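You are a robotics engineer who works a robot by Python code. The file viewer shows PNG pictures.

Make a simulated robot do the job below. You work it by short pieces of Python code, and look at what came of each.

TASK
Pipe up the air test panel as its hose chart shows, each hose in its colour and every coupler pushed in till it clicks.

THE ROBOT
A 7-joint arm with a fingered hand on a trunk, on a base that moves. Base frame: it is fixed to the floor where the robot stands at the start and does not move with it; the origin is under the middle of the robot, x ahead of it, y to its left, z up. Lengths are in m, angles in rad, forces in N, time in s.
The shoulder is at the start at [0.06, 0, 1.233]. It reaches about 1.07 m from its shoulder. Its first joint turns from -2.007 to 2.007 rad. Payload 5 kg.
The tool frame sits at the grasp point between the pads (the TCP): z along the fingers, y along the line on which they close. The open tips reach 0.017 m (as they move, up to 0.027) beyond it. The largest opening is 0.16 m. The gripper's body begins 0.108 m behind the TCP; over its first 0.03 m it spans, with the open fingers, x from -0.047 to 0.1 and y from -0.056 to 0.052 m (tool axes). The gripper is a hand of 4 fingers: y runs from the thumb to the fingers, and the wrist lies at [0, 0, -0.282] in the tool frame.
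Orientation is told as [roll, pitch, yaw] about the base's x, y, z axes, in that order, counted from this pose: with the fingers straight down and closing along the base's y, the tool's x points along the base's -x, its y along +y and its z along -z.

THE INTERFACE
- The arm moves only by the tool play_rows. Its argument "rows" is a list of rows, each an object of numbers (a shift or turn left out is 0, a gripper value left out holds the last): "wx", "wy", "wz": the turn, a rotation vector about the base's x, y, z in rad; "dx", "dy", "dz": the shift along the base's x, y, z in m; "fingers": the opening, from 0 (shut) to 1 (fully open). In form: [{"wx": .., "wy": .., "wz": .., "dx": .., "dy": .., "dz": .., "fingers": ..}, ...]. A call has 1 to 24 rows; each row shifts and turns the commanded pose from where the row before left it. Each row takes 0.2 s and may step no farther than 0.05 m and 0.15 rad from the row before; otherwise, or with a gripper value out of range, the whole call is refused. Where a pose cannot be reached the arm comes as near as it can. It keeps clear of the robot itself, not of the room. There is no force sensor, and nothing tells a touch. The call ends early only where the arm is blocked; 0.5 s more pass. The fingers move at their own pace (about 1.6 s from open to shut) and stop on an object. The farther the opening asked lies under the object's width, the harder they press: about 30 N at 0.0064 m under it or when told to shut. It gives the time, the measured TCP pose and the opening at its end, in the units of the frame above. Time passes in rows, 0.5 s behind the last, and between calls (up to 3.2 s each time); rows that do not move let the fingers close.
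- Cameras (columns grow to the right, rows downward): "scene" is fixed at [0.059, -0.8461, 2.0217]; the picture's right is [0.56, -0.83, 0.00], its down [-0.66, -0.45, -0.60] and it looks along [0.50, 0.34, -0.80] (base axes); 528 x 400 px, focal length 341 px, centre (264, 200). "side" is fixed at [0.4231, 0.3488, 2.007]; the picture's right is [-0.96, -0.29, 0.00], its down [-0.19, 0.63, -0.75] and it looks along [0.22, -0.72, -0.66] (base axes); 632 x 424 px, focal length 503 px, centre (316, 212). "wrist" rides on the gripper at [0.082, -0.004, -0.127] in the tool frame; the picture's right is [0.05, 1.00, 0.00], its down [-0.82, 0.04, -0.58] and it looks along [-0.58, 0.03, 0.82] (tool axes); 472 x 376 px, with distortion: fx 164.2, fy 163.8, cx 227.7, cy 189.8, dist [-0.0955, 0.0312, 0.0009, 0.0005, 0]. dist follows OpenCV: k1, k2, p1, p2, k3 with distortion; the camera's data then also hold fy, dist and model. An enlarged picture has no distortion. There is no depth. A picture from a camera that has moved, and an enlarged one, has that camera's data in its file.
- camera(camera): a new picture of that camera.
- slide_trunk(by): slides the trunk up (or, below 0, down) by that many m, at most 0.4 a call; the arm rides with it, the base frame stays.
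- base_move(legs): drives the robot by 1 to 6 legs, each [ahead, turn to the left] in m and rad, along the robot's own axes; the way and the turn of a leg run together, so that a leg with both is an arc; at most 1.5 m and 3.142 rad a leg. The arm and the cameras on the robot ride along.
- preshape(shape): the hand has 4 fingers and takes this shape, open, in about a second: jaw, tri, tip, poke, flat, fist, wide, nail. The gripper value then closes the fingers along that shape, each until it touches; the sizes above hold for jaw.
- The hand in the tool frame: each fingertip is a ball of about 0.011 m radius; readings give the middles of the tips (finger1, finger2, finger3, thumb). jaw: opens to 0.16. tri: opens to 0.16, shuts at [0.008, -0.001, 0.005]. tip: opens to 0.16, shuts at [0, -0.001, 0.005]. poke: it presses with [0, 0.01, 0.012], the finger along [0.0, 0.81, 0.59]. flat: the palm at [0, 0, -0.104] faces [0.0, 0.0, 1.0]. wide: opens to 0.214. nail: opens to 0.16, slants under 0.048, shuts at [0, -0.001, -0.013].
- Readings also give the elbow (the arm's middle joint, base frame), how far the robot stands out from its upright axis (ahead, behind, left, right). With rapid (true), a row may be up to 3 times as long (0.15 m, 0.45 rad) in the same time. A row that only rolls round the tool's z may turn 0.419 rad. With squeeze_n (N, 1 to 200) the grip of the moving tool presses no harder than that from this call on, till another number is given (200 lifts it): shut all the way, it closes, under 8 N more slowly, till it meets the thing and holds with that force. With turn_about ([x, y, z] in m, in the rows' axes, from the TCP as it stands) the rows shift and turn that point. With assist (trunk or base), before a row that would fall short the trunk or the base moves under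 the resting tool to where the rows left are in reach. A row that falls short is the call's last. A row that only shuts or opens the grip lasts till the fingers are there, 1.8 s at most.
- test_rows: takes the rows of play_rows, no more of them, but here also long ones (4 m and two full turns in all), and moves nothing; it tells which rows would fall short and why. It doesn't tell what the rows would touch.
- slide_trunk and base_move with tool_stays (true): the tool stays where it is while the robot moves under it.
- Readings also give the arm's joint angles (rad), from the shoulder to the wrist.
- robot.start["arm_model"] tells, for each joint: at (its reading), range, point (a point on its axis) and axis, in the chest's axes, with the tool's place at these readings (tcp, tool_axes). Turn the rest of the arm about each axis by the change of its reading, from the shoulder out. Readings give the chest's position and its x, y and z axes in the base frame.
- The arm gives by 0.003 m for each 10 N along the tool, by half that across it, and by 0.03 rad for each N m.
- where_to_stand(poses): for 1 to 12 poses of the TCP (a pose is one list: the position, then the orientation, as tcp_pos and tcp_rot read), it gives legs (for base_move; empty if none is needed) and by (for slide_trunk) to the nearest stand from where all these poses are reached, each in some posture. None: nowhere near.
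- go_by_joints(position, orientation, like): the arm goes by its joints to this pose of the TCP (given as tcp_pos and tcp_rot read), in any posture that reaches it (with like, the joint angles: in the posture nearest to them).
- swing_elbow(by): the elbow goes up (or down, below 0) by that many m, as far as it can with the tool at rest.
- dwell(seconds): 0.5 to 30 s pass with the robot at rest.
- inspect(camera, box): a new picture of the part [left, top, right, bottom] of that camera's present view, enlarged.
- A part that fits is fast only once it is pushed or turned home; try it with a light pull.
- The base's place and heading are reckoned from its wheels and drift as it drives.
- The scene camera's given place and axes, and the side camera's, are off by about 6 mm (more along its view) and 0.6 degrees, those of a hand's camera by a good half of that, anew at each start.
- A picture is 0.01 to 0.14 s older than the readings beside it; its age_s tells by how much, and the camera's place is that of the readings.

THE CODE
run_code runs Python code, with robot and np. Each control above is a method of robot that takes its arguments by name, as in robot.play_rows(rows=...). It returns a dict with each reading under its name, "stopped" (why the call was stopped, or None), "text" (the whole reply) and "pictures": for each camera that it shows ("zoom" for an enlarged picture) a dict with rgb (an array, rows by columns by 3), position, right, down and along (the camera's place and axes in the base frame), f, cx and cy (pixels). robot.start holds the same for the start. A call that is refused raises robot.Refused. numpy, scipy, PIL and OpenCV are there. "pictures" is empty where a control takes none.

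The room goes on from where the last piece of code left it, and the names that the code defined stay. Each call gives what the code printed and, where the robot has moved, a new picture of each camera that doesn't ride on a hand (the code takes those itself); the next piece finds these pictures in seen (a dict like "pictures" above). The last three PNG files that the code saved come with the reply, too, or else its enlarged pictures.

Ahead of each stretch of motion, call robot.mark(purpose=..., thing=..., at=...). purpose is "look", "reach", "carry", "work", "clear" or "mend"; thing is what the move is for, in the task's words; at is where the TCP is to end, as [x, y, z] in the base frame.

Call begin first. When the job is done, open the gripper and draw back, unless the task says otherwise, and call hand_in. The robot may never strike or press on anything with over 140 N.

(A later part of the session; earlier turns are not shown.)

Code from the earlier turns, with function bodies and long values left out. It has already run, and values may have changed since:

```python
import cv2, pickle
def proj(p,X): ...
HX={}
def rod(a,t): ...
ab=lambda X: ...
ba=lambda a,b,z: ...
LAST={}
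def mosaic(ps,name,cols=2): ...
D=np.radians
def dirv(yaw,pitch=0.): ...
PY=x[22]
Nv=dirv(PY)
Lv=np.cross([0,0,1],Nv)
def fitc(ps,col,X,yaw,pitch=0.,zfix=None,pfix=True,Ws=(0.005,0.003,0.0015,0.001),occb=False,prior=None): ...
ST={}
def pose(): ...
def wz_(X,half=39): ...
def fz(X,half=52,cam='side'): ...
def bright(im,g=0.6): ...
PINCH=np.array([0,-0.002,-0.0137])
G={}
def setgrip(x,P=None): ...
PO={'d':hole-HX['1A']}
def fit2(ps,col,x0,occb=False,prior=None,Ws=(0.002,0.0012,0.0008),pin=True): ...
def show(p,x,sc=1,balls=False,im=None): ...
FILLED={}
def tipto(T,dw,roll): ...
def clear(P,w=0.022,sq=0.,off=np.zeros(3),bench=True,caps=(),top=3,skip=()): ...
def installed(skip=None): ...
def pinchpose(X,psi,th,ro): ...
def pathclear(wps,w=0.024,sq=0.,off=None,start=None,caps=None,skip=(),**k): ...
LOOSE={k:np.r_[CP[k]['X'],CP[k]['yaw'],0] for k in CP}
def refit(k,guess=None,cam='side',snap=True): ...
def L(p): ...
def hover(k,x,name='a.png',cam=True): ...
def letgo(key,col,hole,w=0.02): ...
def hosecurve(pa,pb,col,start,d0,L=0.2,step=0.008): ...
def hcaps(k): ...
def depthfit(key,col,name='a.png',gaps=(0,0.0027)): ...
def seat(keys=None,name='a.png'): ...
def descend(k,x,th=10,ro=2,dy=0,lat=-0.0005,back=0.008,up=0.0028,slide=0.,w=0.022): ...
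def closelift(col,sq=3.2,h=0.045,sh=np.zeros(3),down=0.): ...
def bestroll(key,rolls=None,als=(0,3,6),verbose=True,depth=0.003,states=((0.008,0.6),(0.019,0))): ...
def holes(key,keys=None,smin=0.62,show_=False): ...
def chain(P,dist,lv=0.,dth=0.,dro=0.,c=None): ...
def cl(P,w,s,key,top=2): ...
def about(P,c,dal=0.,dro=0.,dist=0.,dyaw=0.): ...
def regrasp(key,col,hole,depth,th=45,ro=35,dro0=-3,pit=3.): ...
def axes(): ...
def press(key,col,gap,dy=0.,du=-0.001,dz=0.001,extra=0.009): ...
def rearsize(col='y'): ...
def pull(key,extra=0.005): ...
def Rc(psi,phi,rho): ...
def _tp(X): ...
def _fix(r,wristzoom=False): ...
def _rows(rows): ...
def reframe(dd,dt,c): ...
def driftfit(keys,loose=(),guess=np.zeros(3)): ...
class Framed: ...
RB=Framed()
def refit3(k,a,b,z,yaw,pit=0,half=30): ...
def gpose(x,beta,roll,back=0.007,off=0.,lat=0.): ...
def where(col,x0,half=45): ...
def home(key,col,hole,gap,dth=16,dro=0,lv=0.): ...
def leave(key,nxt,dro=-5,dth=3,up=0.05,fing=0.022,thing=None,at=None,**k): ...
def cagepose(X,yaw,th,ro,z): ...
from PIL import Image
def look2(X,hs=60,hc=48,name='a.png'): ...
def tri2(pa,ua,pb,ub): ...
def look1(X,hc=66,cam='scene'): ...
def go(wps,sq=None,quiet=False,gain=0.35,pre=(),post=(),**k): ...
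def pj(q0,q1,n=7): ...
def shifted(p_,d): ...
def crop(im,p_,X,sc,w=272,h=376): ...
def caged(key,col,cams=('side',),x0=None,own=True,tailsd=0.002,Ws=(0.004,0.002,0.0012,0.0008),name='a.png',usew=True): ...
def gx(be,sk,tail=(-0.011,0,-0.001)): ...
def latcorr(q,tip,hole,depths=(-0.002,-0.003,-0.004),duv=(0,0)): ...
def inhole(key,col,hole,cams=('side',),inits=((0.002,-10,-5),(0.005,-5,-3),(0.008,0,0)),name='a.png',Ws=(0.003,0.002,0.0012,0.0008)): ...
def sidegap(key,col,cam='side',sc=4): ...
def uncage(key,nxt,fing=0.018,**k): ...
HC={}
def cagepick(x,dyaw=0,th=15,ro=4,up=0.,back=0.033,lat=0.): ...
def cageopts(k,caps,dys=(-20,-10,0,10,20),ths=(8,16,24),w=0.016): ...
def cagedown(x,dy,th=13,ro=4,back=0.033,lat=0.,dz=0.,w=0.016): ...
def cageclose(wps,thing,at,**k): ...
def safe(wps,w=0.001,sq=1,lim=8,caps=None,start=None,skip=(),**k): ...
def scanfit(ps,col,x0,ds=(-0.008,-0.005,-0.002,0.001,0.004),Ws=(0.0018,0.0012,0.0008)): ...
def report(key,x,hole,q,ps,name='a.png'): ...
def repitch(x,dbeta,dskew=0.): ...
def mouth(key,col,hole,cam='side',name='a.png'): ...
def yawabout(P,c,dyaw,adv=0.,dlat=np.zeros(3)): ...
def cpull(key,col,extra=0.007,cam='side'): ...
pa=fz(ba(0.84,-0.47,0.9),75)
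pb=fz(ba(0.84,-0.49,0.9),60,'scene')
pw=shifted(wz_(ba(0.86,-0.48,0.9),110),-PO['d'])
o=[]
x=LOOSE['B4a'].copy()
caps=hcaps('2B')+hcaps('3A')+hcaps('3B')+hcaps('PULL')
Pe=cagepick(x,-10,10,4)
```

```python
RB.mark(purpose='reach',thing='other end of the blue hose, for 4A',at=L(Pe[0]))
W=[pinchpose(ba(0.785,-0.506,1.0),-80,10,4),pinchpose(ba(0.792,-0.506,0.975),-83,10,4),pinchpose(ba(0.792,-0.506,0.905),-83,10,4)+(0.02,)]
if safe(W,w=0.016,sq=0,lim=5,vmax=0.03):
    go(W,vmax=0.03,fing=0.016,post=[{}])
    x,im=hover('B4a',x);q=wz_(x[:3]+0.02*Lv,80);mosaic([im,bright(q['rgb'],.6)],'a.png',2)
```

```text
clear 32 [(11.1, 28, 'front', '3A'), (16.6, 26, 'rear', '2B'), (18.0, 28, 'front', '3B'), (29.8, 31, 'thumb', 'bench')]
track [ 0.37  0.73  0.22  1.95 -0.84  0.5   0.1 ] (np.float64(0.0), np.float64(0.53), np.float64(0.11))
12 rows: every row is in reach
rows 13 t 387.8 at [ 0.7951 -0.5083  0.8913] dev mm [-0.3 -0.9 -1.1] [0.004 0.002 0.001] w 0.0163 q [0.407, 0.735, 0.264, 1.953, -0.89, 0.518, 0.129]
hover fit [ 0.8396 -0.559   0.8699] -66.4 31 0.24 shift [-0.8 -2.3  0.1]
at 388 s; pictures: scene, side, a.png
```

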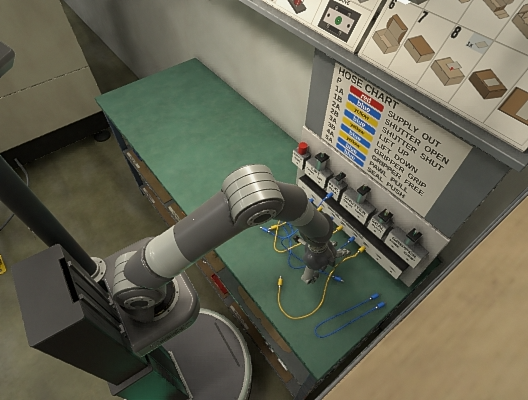

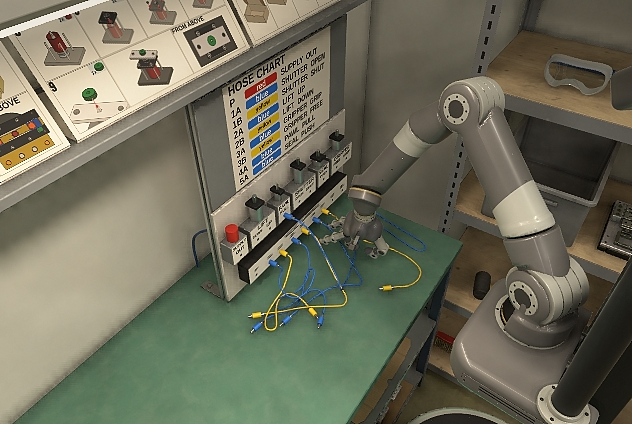

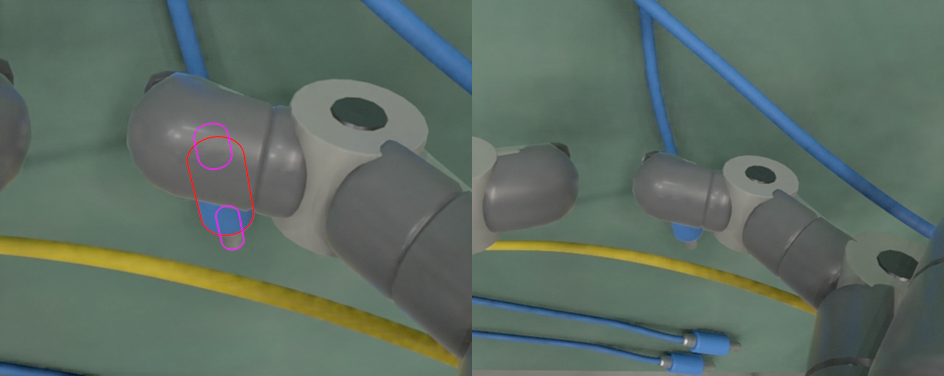

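```python
go([cagepick(x,-11,10,4,0.014,0.036)+(0.012,),cagepick(x,-11,10,4,0,0.030)+(0.006,)],gain=0,post=[{}],fing=0.016)
p,R=pose();q=wz_(p+R@PINCH,55);print(LAST['fingertips'])
Image.fromarray(cv2.resize(bright(show(q,x),.6),None,fx=2,fy=2,interpolation=cv2.INTER_CUBIC)).save('a.png')
```

```text
rows 9 t 389.8 at [ 0.8309 -0.5332  0.8612] dev mm [-0.1 -0.1  1. ] [-0.001  0.002 -0.003] w 0.0163 q [0.436, 0.855, 0.274, 1.81, -0.911, 0.531, -0.007]
[[0.0301, 0.1216, -0.0132], [0.0, 0.0179, -0.0118], [-0.03, 0.1244, -0.0147], [-0.0002, -0.0208, -0.0137]]
at 390 s; pictures: scene, side, a.png
```

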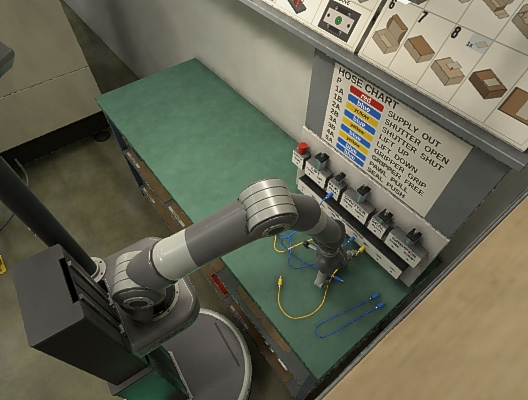

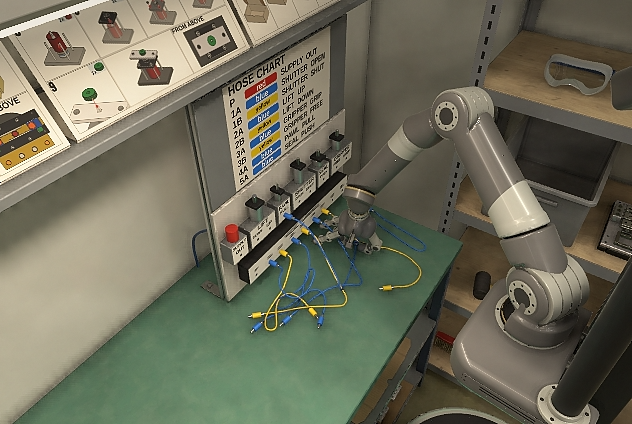

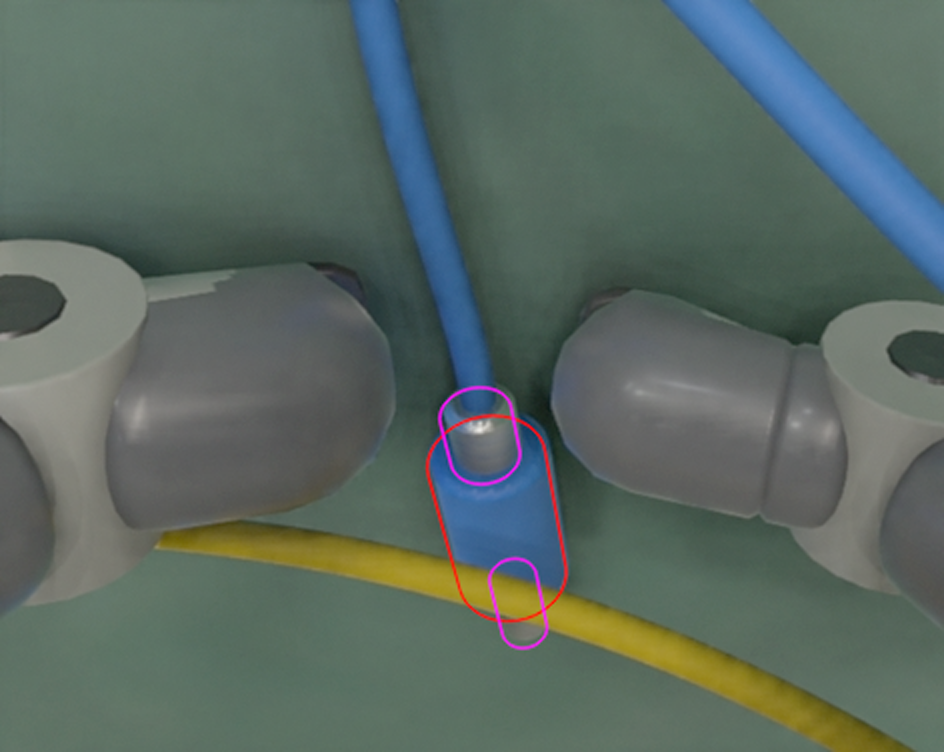

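```python
p,R=pose()
W=[(p+ba(-0.003,0.006,0.012),R,0.007),pinchpose(ba(0.797,-0.492,0.895),-82,8,4)+(0.014,),pinchpose(ba(0.795,-0.495,0.95),-82,4,4)+(0.016,),pinchpose(ba(0.80,-0.51,0.99),-70,6,5)]
pathclear(W,w=0.001,sq=1,caps=caps+installed(),skip=('thumb','finger','rear','front'))
cageclose(W,'blue hose to socket 4A',HX['4A']-0.05*Nv,vmax=0.025)
b=fz(ba(0.80,-0.52,0.93),50,'scene');Image.fromarray(cv2.resize(bright(b['rgb'],.8),None,fx=2,fy=2,interpolation=cv2.INTER_CUBIC)).save('b.png')
```

```text
clear 20 [(-9.3, 0, 'front', 'h3B'), (-2.6, 0, 'rear', 'h3A'), (-1.1, 7, 'finger', 'h3A'), (0.1, 9, 'front', 'h3A')]
rows 12 t 394.0 at [ 0.8036 -0.5105  0.977 ] dev mm [ 0.4 -1.2  2.2] [-0.003  0.003 -0.   ] w 0.0001 q [0.668, 0.613, 0.529, 1.934, -0.777, 0.709, -0.374]
[[0.0297, 0.0942, 0.0051], [-0.0002, 0.007, -0.0104], [-0.0301, 0.0942, 0.0039], [0.0004, -0.0124, -0.0125]]
at 394 s; pictures: scene, side, a.png, b.png
```

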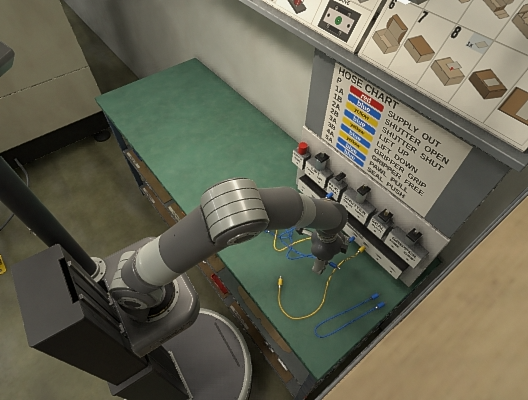

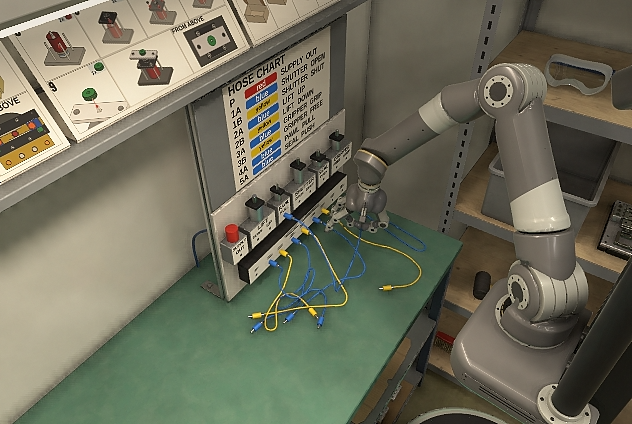

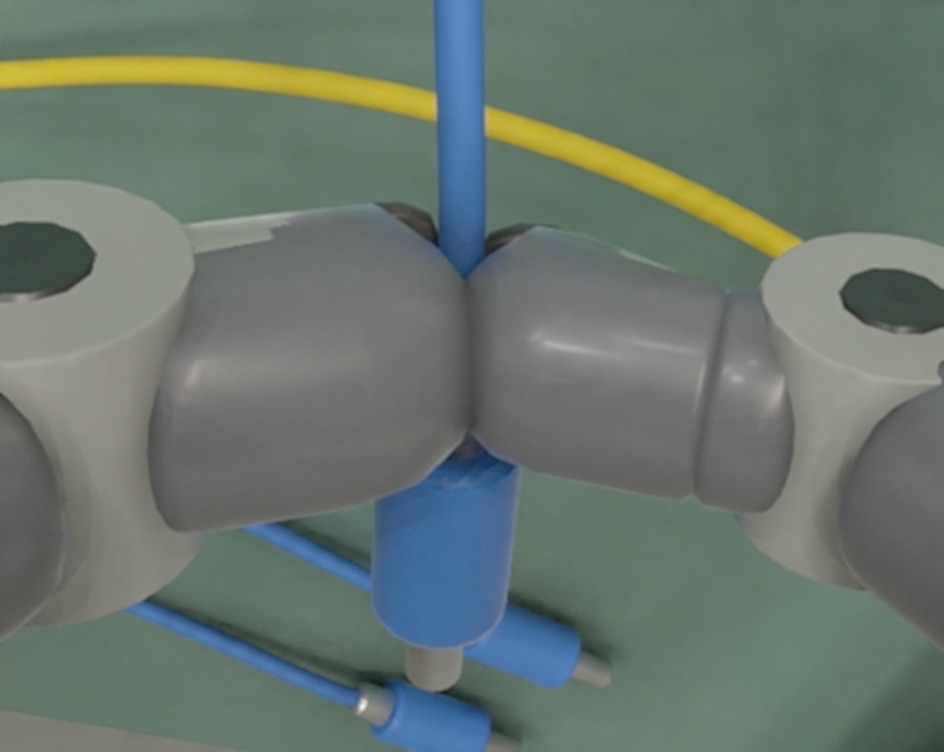

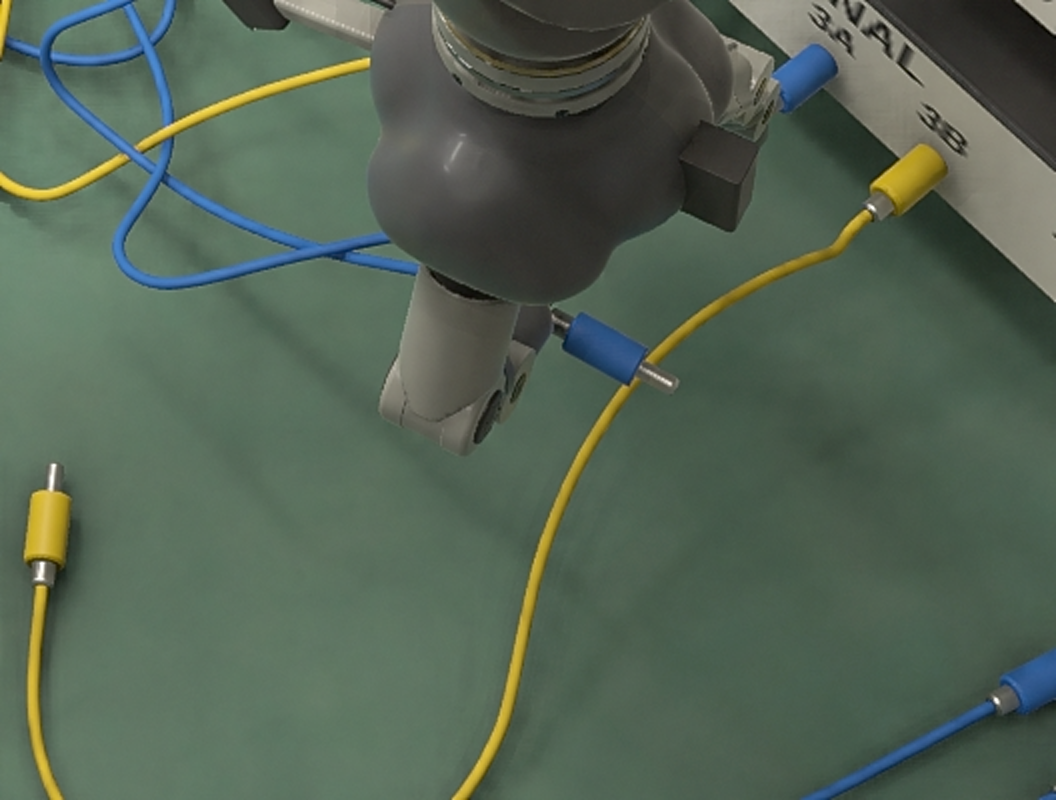

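```python
def cagefit(col,be=5,sk=-2,tail=(-0.009,-0.002,-0.004),cam='scene',ds=(-0.003,0,0.003),hole=None,name='a.png'):
    x0=gx(be,sk,tail);q=wz_(x0[:3]+0.004*dirv(x0[3],x0[4]),30);ps=[q]+([shifted(fz(x0[:3],52 if cam=='side' else 44,cam),PO['d'])] if cam else [])
    x=scanfit(ps,col,x0,ds=ds,Ws=(0.003,0.002,0.0012,0.0008));x,info=fit2(ps,col,x,True,Ws=(0.0012,0.0008),pin=True);print(info)
    tip=report(None,x,x[:3] if hole is None else hole,q,ps[1:],name);return x,tip
x,tip=cagefit('b')
```

```text
-3 tail [-8.4 -2.2 -9.7] yaw -70.8 pitch -8.0 82 1.01 [50, 17]
0 tail [-5.9 -1.8 -6. ] yaw -72.5 pitch 3.5 77 1.79 [45, 18]
3 tail [-10.4  -2.1  -7.4] yaw -71.3 pitch -7.2 61 0.57 [51, 0]
{'s': (51, 0.6), 'p': (14, 2.0), 't': (2, 2.5)}
tail [-8.4 -2.2 -9.7] beta 13.9 skew -1.5 | yaw -70.8 pitch -8.0 tip from hole [  7.8 -22.4  -3.3]
at 394 s; pictures: a.png
```

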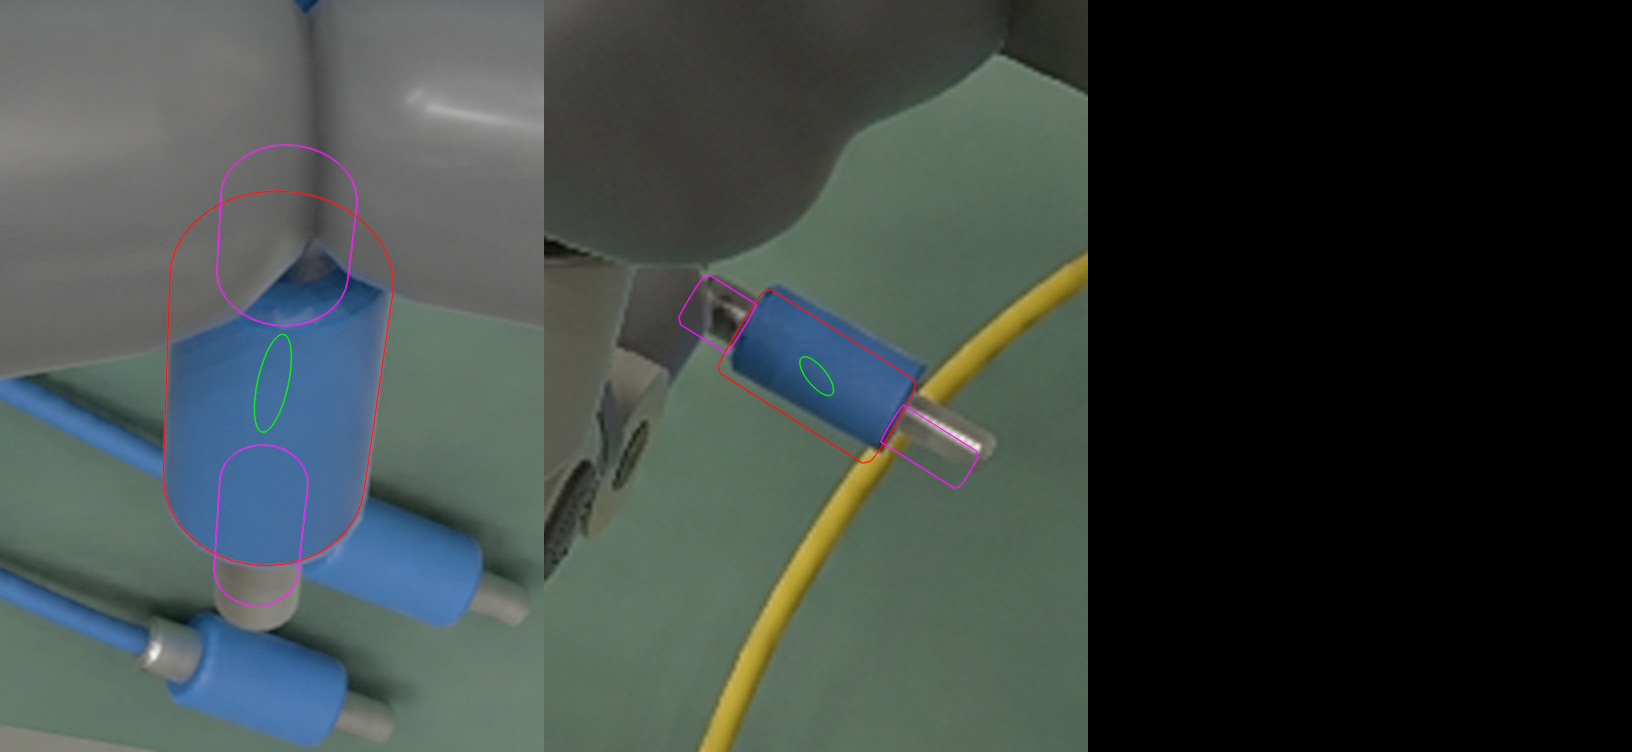

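```python
def wfit(col,bes=(5,),sk=-2,tail=(-0.010,-0.002,-0.0035),hole=None,cam=None,name='a.png',pin=True,sdz=0.0005):
    p,R=pose();x0=gx(bes[0],sk,tail);q=wz_(x0[:3]+0.004*dirv(x0[3],x0[4]),30);res=[]
    for be in bes:
        x0=gx(be,sk,tail)
        tz=lambda y:((R.T@(y[:3]-0.02*dirv(y[3],y[4])-p))[2]-tail[2])/sdz
        bt=lambda y:(np.arctan2(*((R.T@dirv(y[3],y[4]))[[2,0]]*[1,-1]))-D(be))
        try:
            x,n,e=fitc([q],col,x0[:3],x0[3],x0[4],occb=True,pfix=False,Ws=(0.005,0.003,0.0015,0.001),prior=lambda y:[tz(y),bt(y)/0.003])
            x,info=fit2([q],col,x,True,prior=lambda y:[tz(y),bt(y)/(0.05 if pin else 0.003)],Ws=(0.0012,0.0008),pin=pin)
        except ValueError: continue
        dt=R.T@dirv(x[3],x[4]);print(be,'->',round(np.degrees(np.arctan2(dt[2],-dt[0])),1),info);res.append((info['s'][0]+(2*info['p'][0]-8*(info['p'][1] or 2) if pin else 0),x))
    x=max(res,key=lambda t:t[0])[1]
    ps=[shifted(fz(x[:3],52 if c=='side' else 44,c),PO['d']) for c in(cam or ())]
    tip=report(None,x,x[:3] if hole is None else hole,q,ps,name);return x,tip
x,tip=wfit('b',(3,6,9),cam=('scene',))
```

```text
3 -> 5.2 {'s': (49, 0.5), 'p': (34, 0.3), 't': (0, None)}
6 -> 5.2 {'s': (49, 0.4), 'p': (34, 0.2), 't': (0, None)}
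9 -> 5.1 {'s': (52, 0.5), 'p': (34, 0.2), 't': (1, 5.7)}
tail [-9.9 -2.2 -3.6] beta 5.1 skew -1.4 | yaw -71.4 pitch 0.8 tip from hole [  7.6 -22.8   0.3]
at 394 s; pictures: a.png
```

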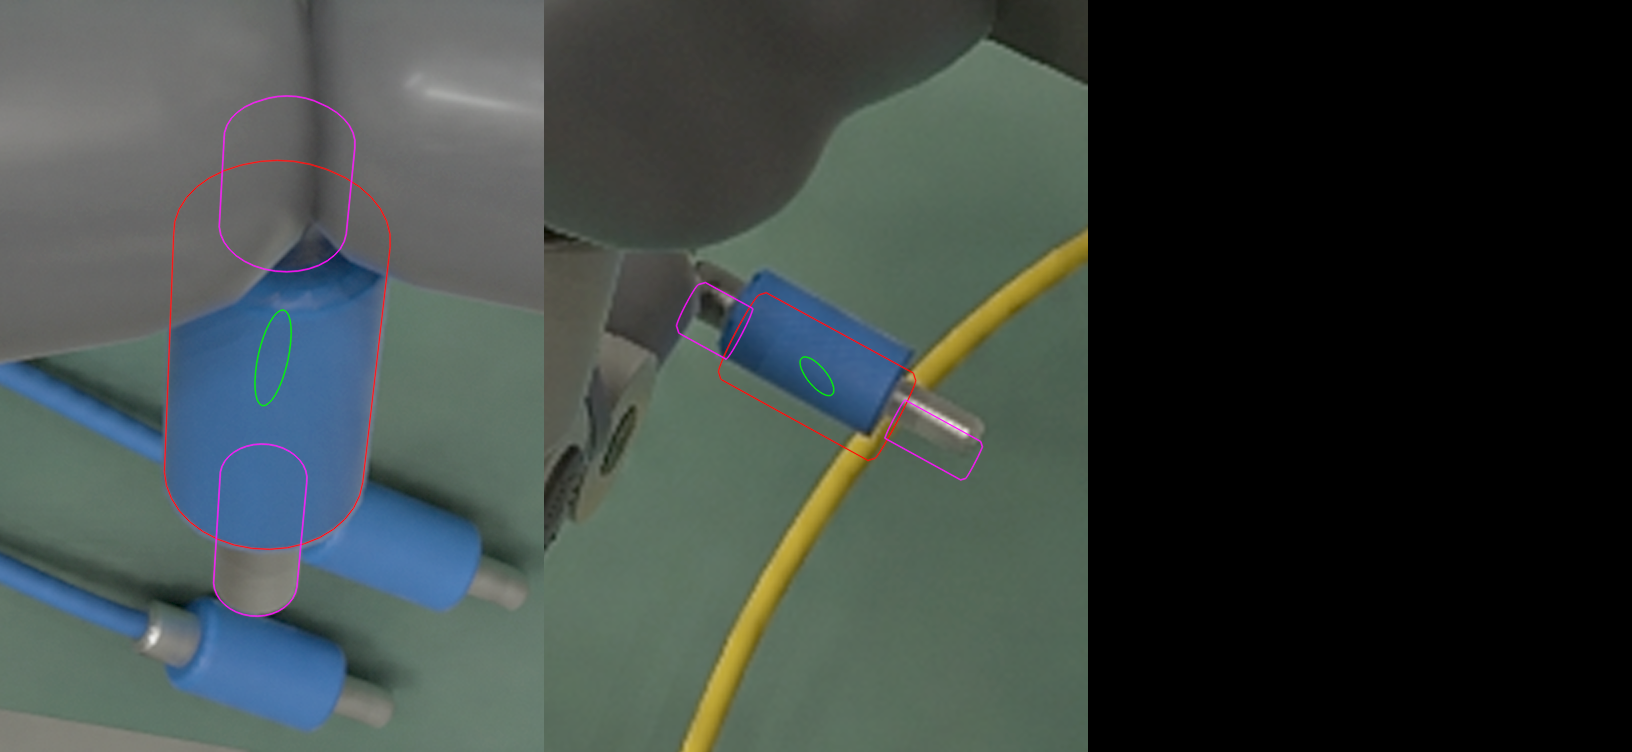

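```python
setgrip(x)
def pushP(P,adv,dth=0.,dyaw=0.,dro=0.,dlat=np.zeros(3),ct=None):
    p,R=P;c=p+R@(G['c']-0.02*G['d'] if ct is None else np.array(ct));M=rod(Nv,D(dro))@rod(np.array([0,0,1.]),D(dyaw))@rod(R[:,1],-D(dth));return c+M@(p-c)+adv*Nv+dlat,M@R
for ro in(14,18,22):
    P=tipto(HX['4A']+PO['d']+0.002*Nv,dirv(PY,D(3)),D(ro));print(ro,cl(P,0.001,1,'4A',3),cl(pushP(P,0.013,10,8),0.001,1,'4A',3))
W=[pinchpose(ba(0.825,-0.575,0.995),-30,8,10),pinchpose(ba(0.865,-0.61,0.975),-4,9,17),tipto(HX['4A']+PO['d']-0.016*Nv,dirv(PY,D(2.5)),D(18))+(0.012,)]
if safe(W,vmax=0.03):
    go(W,vmax=0.03,post=[{}]);hole=holes('4A','self');x,tip=wfit('b',(3,6,9),hole=hole,cam=('side','scene'))
```

```text
14 [(4.5, 'front', '3A'), (14.2, 'front', 'terminal'), (15.6, 'palm', 'gripper')] [(7.3, 'front', '3A'), (15.2, 'front', 'terminal'), (15.5, 'palm', 'gripper')]
18 [(11.2, 'front', '3A'), (14.5, 'front', 'terminal'), (15.9, 'palm', 'gripper')] [(14.3, 'front', '3A'), (14.7, 'palm', 'gripper'), (15.3, 'front', 'terminal')]
22 [(15.5, 'front', 'terminal'), (16.9, 'palm', 'gripper'), (18.2, 'front', '3A')] [(14.7, 'palm', 'gripper'), (15.3, 'front', 'terminal'), (20.1, 'thumb', 'terminal')]
clear 34 [(15.6, 33, 'front', '3A'), (30.8, 33, 'front', '3B'), (32.1, 33, 'front', 'terminal'), (48.1, 0, 'rear', '2B')]
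track [ 0.95  1.17  0.87  1.25 -0.86  1.22 -2.2 ] (np.float64(0.0), np.float64(0.65), np.float64(0.16))
13 rows: every row is in reach
rows 14 t 397.6 at [ 0.8974 -0.6055  0.941 ] dev mm [-0.1  1.  -0.5] [ 0.002 -0.    -0.002] w 0.0001 q [0.962, 1.182, 0.892, 1.264, -0.885, 1.22, -2.183]
holes [('OPEN', 0.99), ('5A', 0.98), ('4A', 0.99)] err 0.26 off [ 1.6  0.3 -1.5]
3 -> 5.0 {'s': (50, 0.5), 'p': (19, 0.4), 't': (6, 0.8)}
6 -> 5.2 {'s': (50, 0.5), 'p': (16, 0.2), 't': (4, 1.2)}
9 -> 5.2 {'s': (49, 0.5), 'p': (17, 0.4), 't': (5, 0.5)}
tail [-8.5 -2.5 -4.9] beta 5.0 skew -1.9 | yaw -0.5 pitch 2.5 tip from hole [-18.5  -0.2   1.4]
at 398 s; pictures: scene, side, a.png
```

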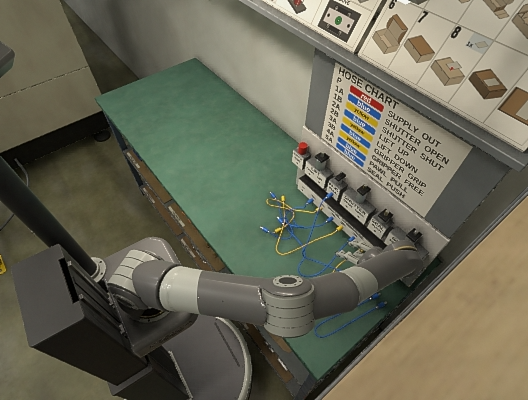

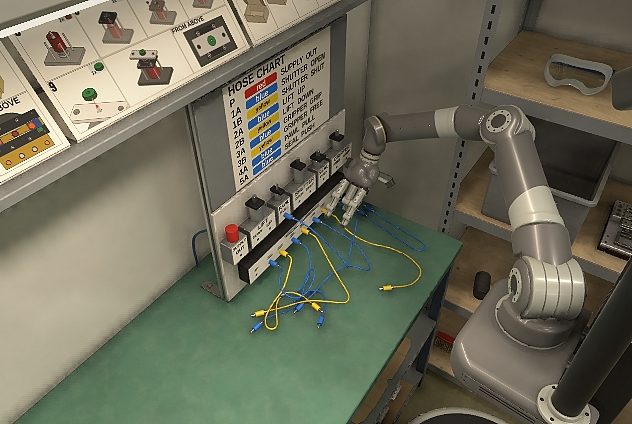

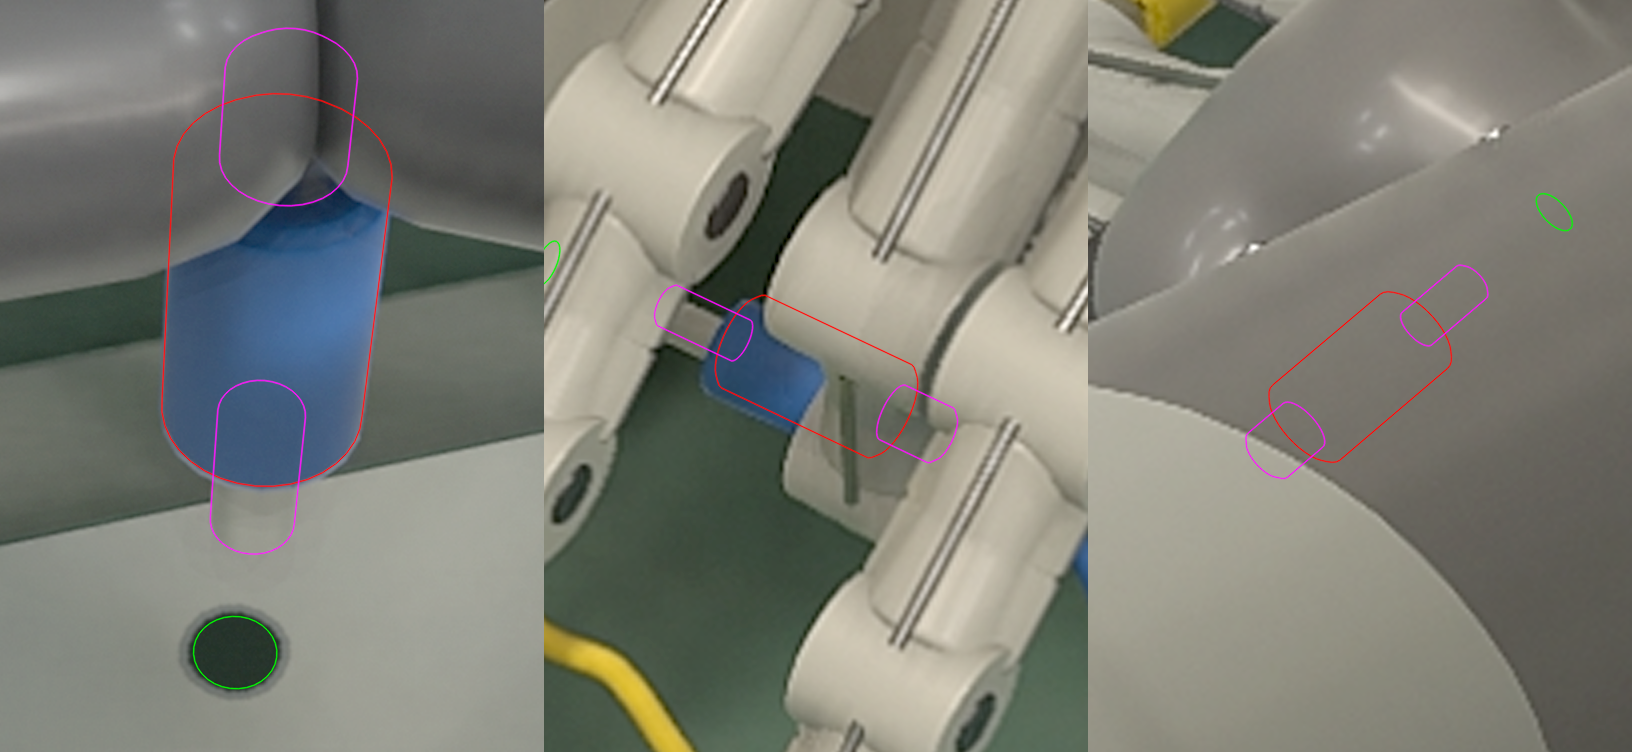

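```python
print('elbow',ab(np.array(LAST['elbow'])))
p,R=pose();RB.mark(purpose='work',thing='blue coupler into socket 4A',at=L(p+0.03*Nv))
go([(p+ba(0.011,0,0),R,0.005),(p+ba(0.0145,0,0),R,0.003)],gain=0,ease=False,post=[{}])
hole=holes('4A','self',smin=0.55);x,tip=wfit('b',(5,),hole=hole,cam=('side',),pin=False,tail=(-0.010,-0.002,-0.003),sdz=0.0001)
```

```text
elbow [ 0.5002 -0.6317  1.3587]
rows 5 t 399.1 at [ 0.9119 -0.6055  0.941 ] dev mm [-0.6  1.8 -0.9] [0.001 0.    0.002] w 0.0001 q [0.925, 1.201, 0.885, 1.203, -0.888, 1.25, -2.199]
holes [('OPEN', 0.99), ('5A', 0.97), ('4A', 0.65)] err 0.15 off [ 2.  -1.3 -1.3]
5 -> 5.0 {'s': (54, 0.5), 't': (4, 2.8)}
tail [-10.5  -1.8  -3. ] beta 5.0 skew -3.6 | yaw -2.2 pitch 2.0 tip from hole [-2.3  1.4 -0.5]
at 399 s; pictures: scene, side, a.png
```

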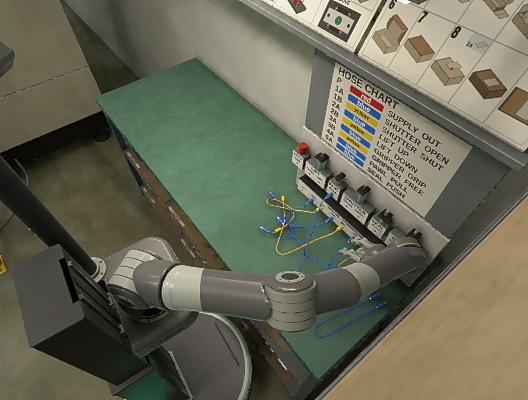

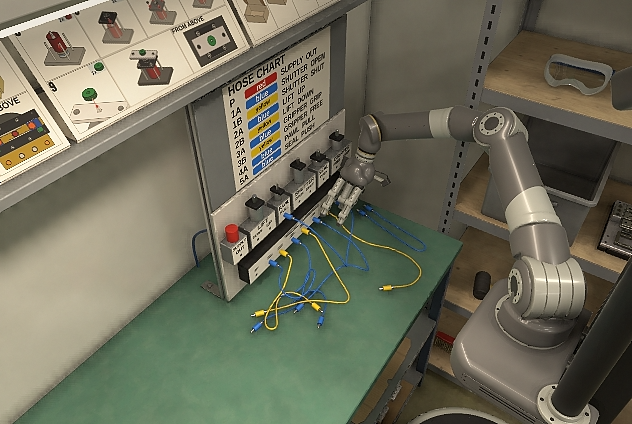

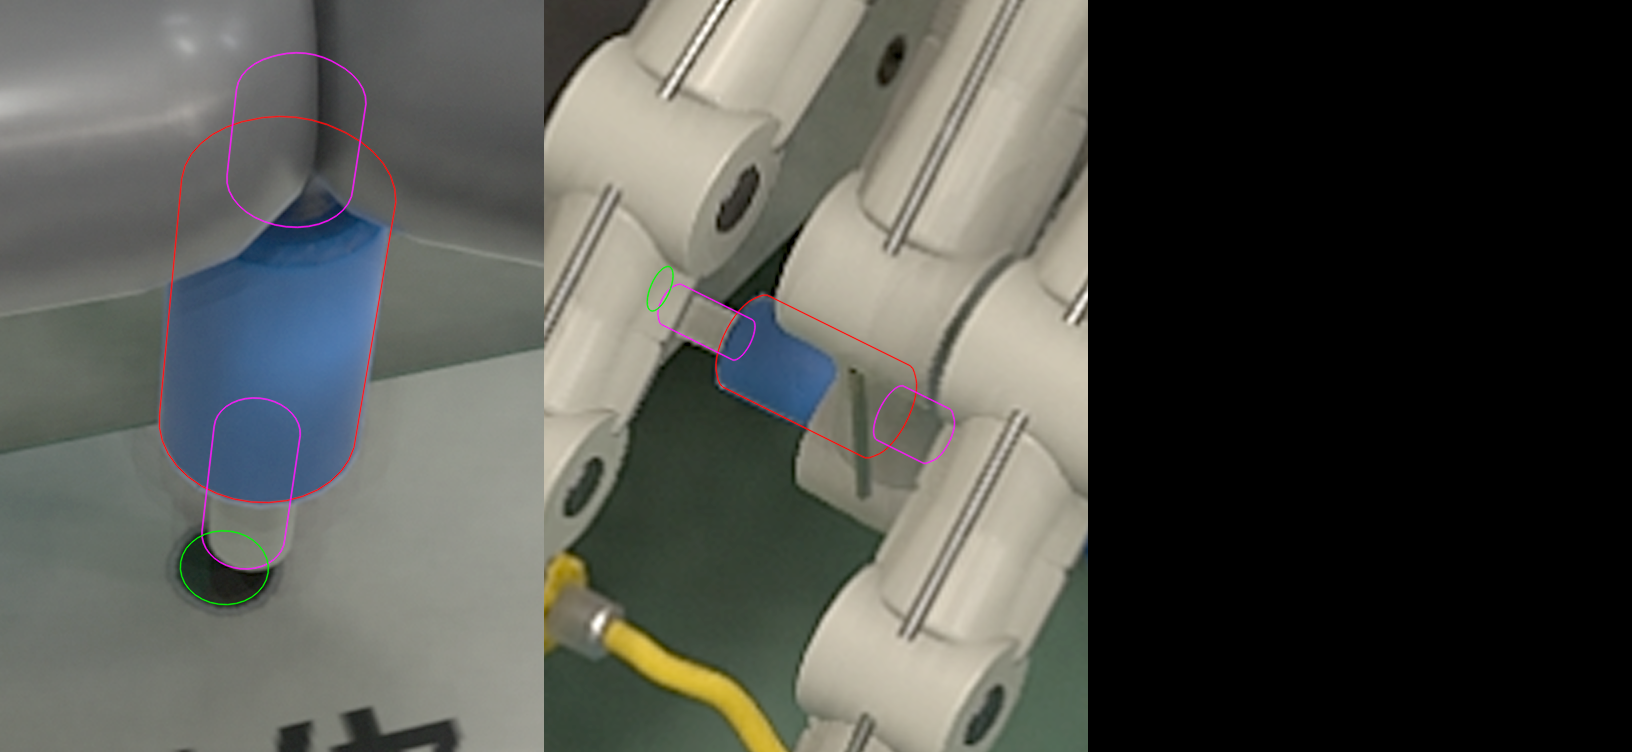

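```python
p,R=pose()
go([(p+ba(0.0005,-0.0018,0.0003),R,0.0015),(p+ba(0.0036,-0.0018,0.0003),R,0.002)],gain=0,ease=False,post=[{}])
def closeup(hole,name='a.png',cams=('side',)):
    q=wz_(hole-0.008*Nv,24);ims=[crop(bright(cv2.resize(q['rgb'],None,fx=2,fy=2,interpolation=cv2.INTER_CUBIC),.6),q,hole-0.008*Nv,2)]
    for c in cams:
        s=shifted(fz(hole-0.012*Nv,52 if c=='side' else 44,c),PO['d']);ims.append(crop(bright(show(s,np.r_[hole-0.012*Nv,PY,0],4),.7),s,hole-0.014*Nv,4))
    mosaic(ims,name,3)
closeup(hole)
```

```text
rows 4 t 400.1 at [ 0.9155 -0.6073  0.9413] dev mm [ 0.1  0.4 -0.8] [0.002 0.001 0.001] w 0.0001 q [0.913, 1.21, 0.881, 1.171, -0.888, 1.267, -2.215]
at 400 s; pictures: scene, side, a.png
```

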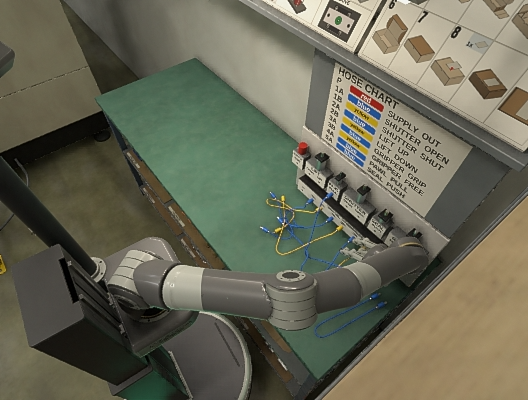

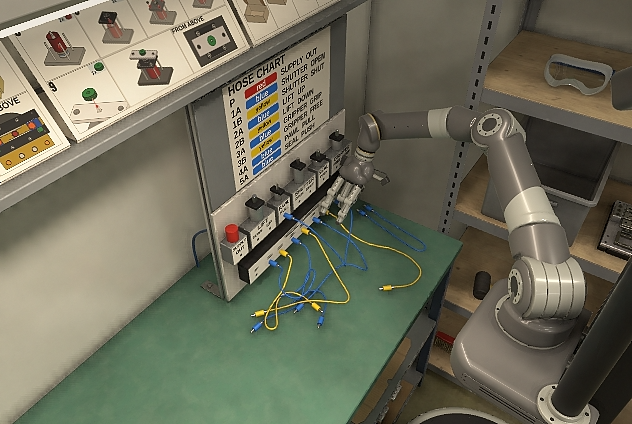

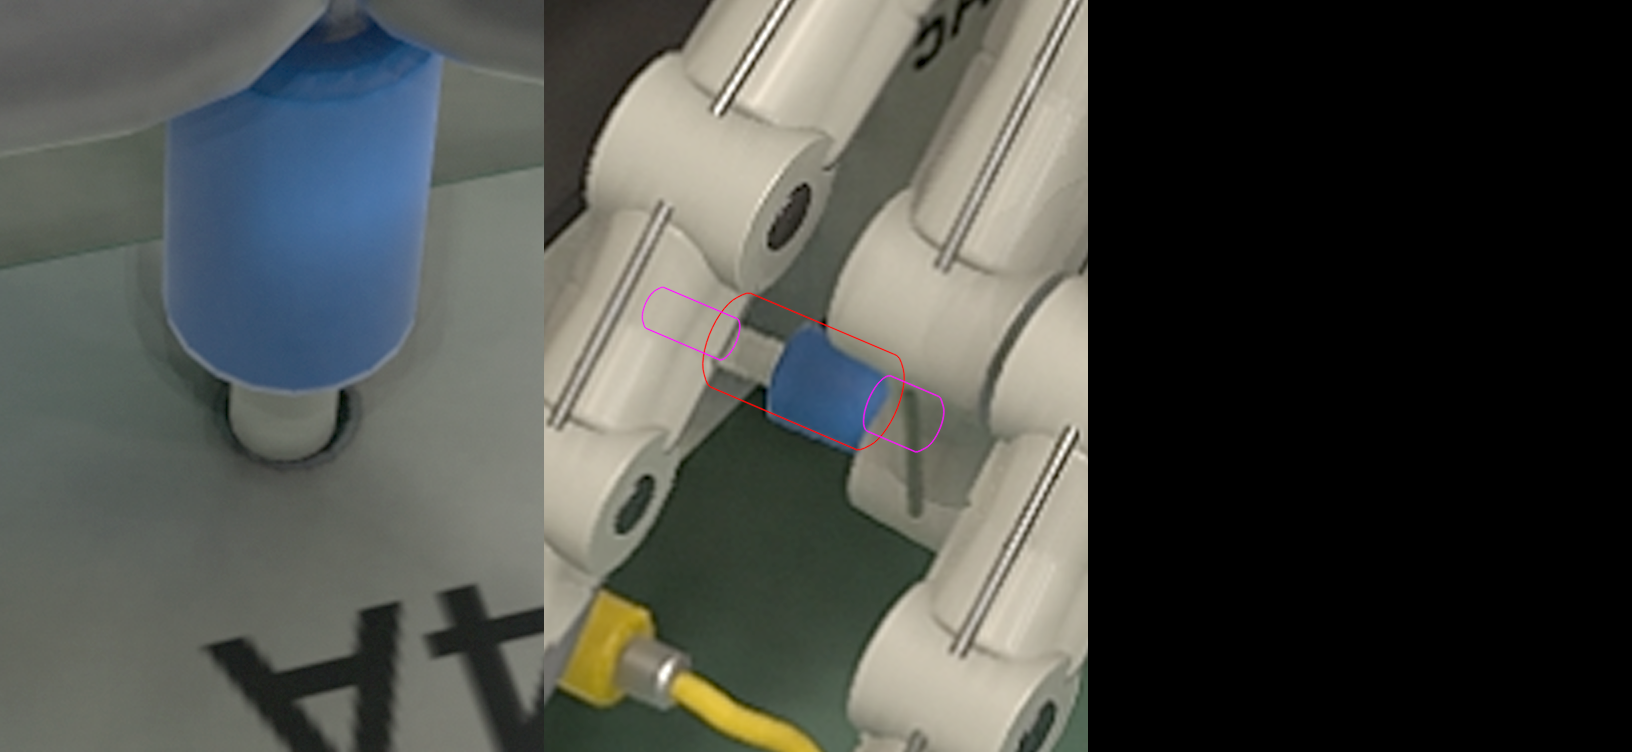

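```python
def cpush(key,gap,dth,dyaw,dlat=np.zeros(3),extra=0.0075,ct=(-0.008,-0.002,-0.0035),first=0.004,lim=6):
    P=pose();P1=pushP(P,first,dth*0.25,dyaw*0.25,0,dlat*0.7,ct);P2=pushP(P,gap-0.002,dth,dyaw,0,dlat,ct);P3=pushP(P,gap+extra,dth,dyaw,0,dlat,ct)
    cs=[cl(x_,0.001,1,key,2) for x_ in(P1,P2,pushP(P,gap+0.003,dth,dyaw,0,dlat,ct))];print(cs)
    if min(c[0][0] for c in cs)<lim: print('too tight');return False
    go([P1+(0.002,),P2+(0.002,),P3+(0.003,)],gain=0,ease=False,wmax=0.06,post=[{}]);print(LAST['fingertips']);closeup(HX[key]+PO['d']-ST['dev'][0]*0);return True
cpush('4A',0.0107,10,8,ba(0,-0.0003,0.0013))
```

```text
[[(13.3, 'front', '3A'), (15.1, 'palm', 'gripper')], [(16.5, 'front', '3A'), (19.3, 'palm', 'gripper')], [(14.3, 'palm', 'gripper'), (15.7, 'front', 'terminal')]]
rows 9 t 402.0 at [ 0.9342 -0.6081  0.9414] dev mm [-6.6 -0.2 -2.1] [ 0.002  0.005 -0.001] w 0.0001 q [0.991, 1.244, 0.955, 1.229, -0.859, 1.124, -2.307]
[[0.0297, 0.0942, 0.0051], [-0.0002, 0.007, -0.0104], [-0.0306, 0.0956, 0.0044], [0.0004, -0.0124, -0.0125]]
at 402 s; pictures: scene, side, a.png
```

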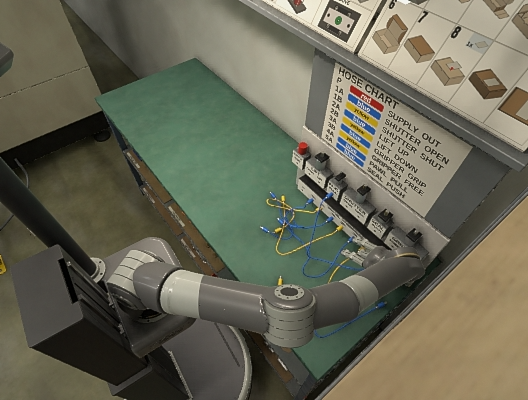

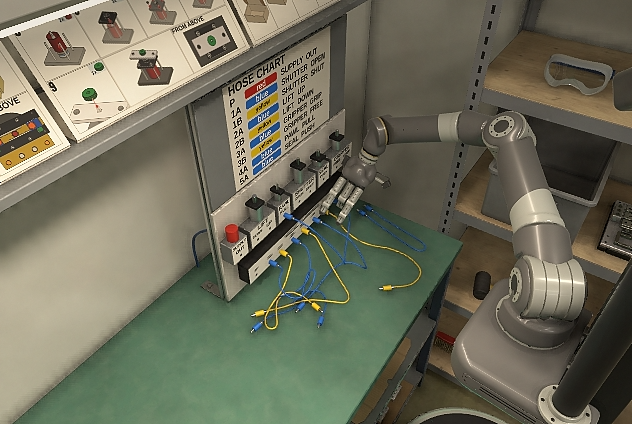

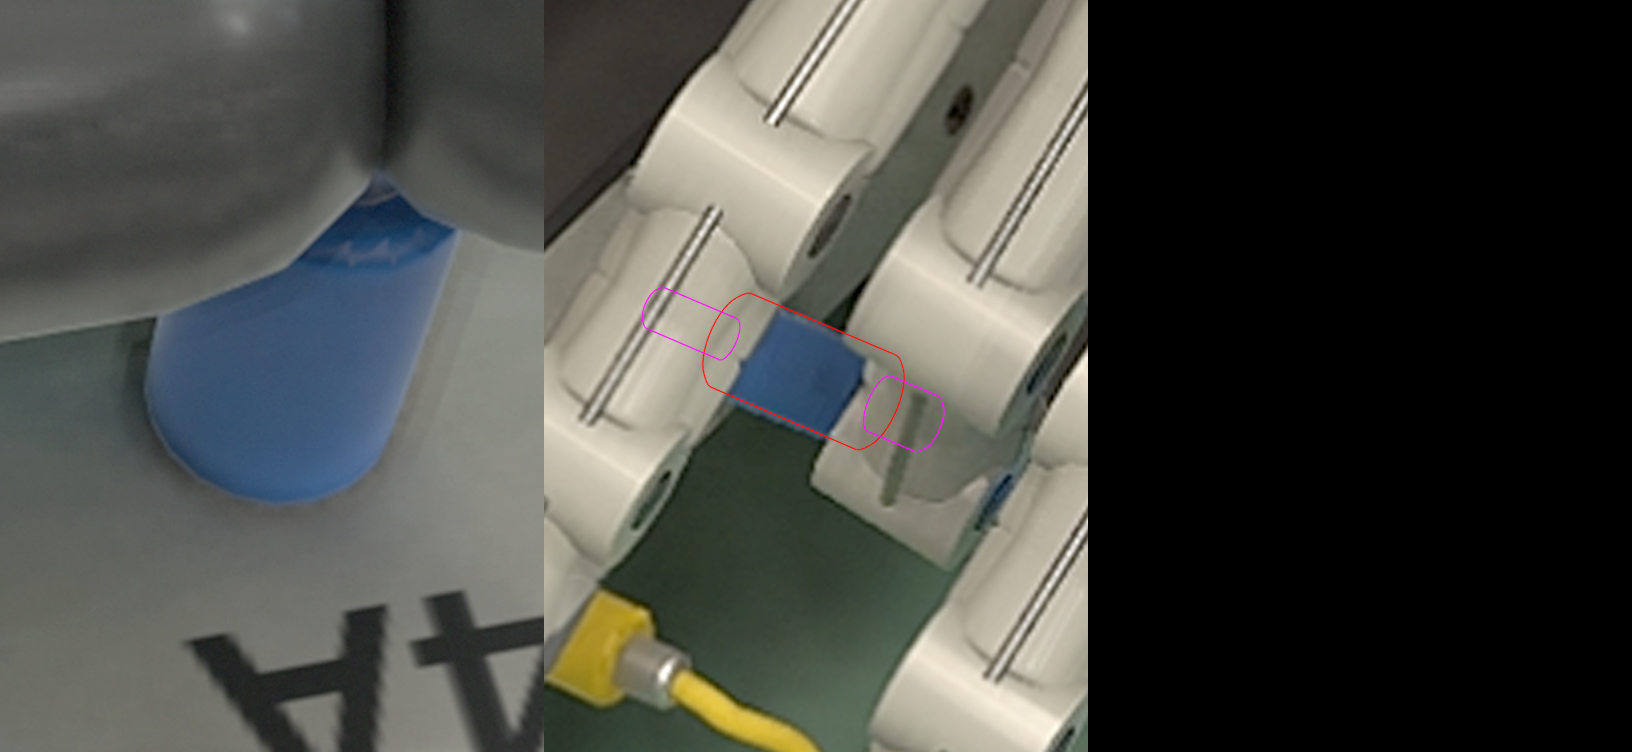

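```python
def cpull(key,extra=0.006,cams=('side',)):
    p,R=pose();give=-ST['dev'][0]@Nv;a0=ST['meas'][0]@Nv;RB.mark(purpose='work',thing='light pull on the coupler in '+key,at=L(p-(give+extra)*Nv))
    go([(p-(give+extra)*Nv,R,0.0035)],gain=0,ease=False,post=[{}]);print('hand came back',round(1000*(a0-ST['meas'][0]@Nv),1),'elbow',np.round(ab(np.array(LAST['elbow'])),2));closeup(HX[key]+PO['d'],cams=cams)
cpull('4A')
```

```text
rows 5 t 403.5 at [ 0.9216 -0.6081  0.9414] dev mm [ 2.7  0.5 -0.3] [-0.003 -0.001  0.002] w 0.0001 q [1.019, 1.241, 0.981, 1.265, -0.883, 1.112, -2.288]
hand came back 3.3 elbow [ 0.49 -0.65  1.34]
at 403 s; pictures: scene, side, a.png
```

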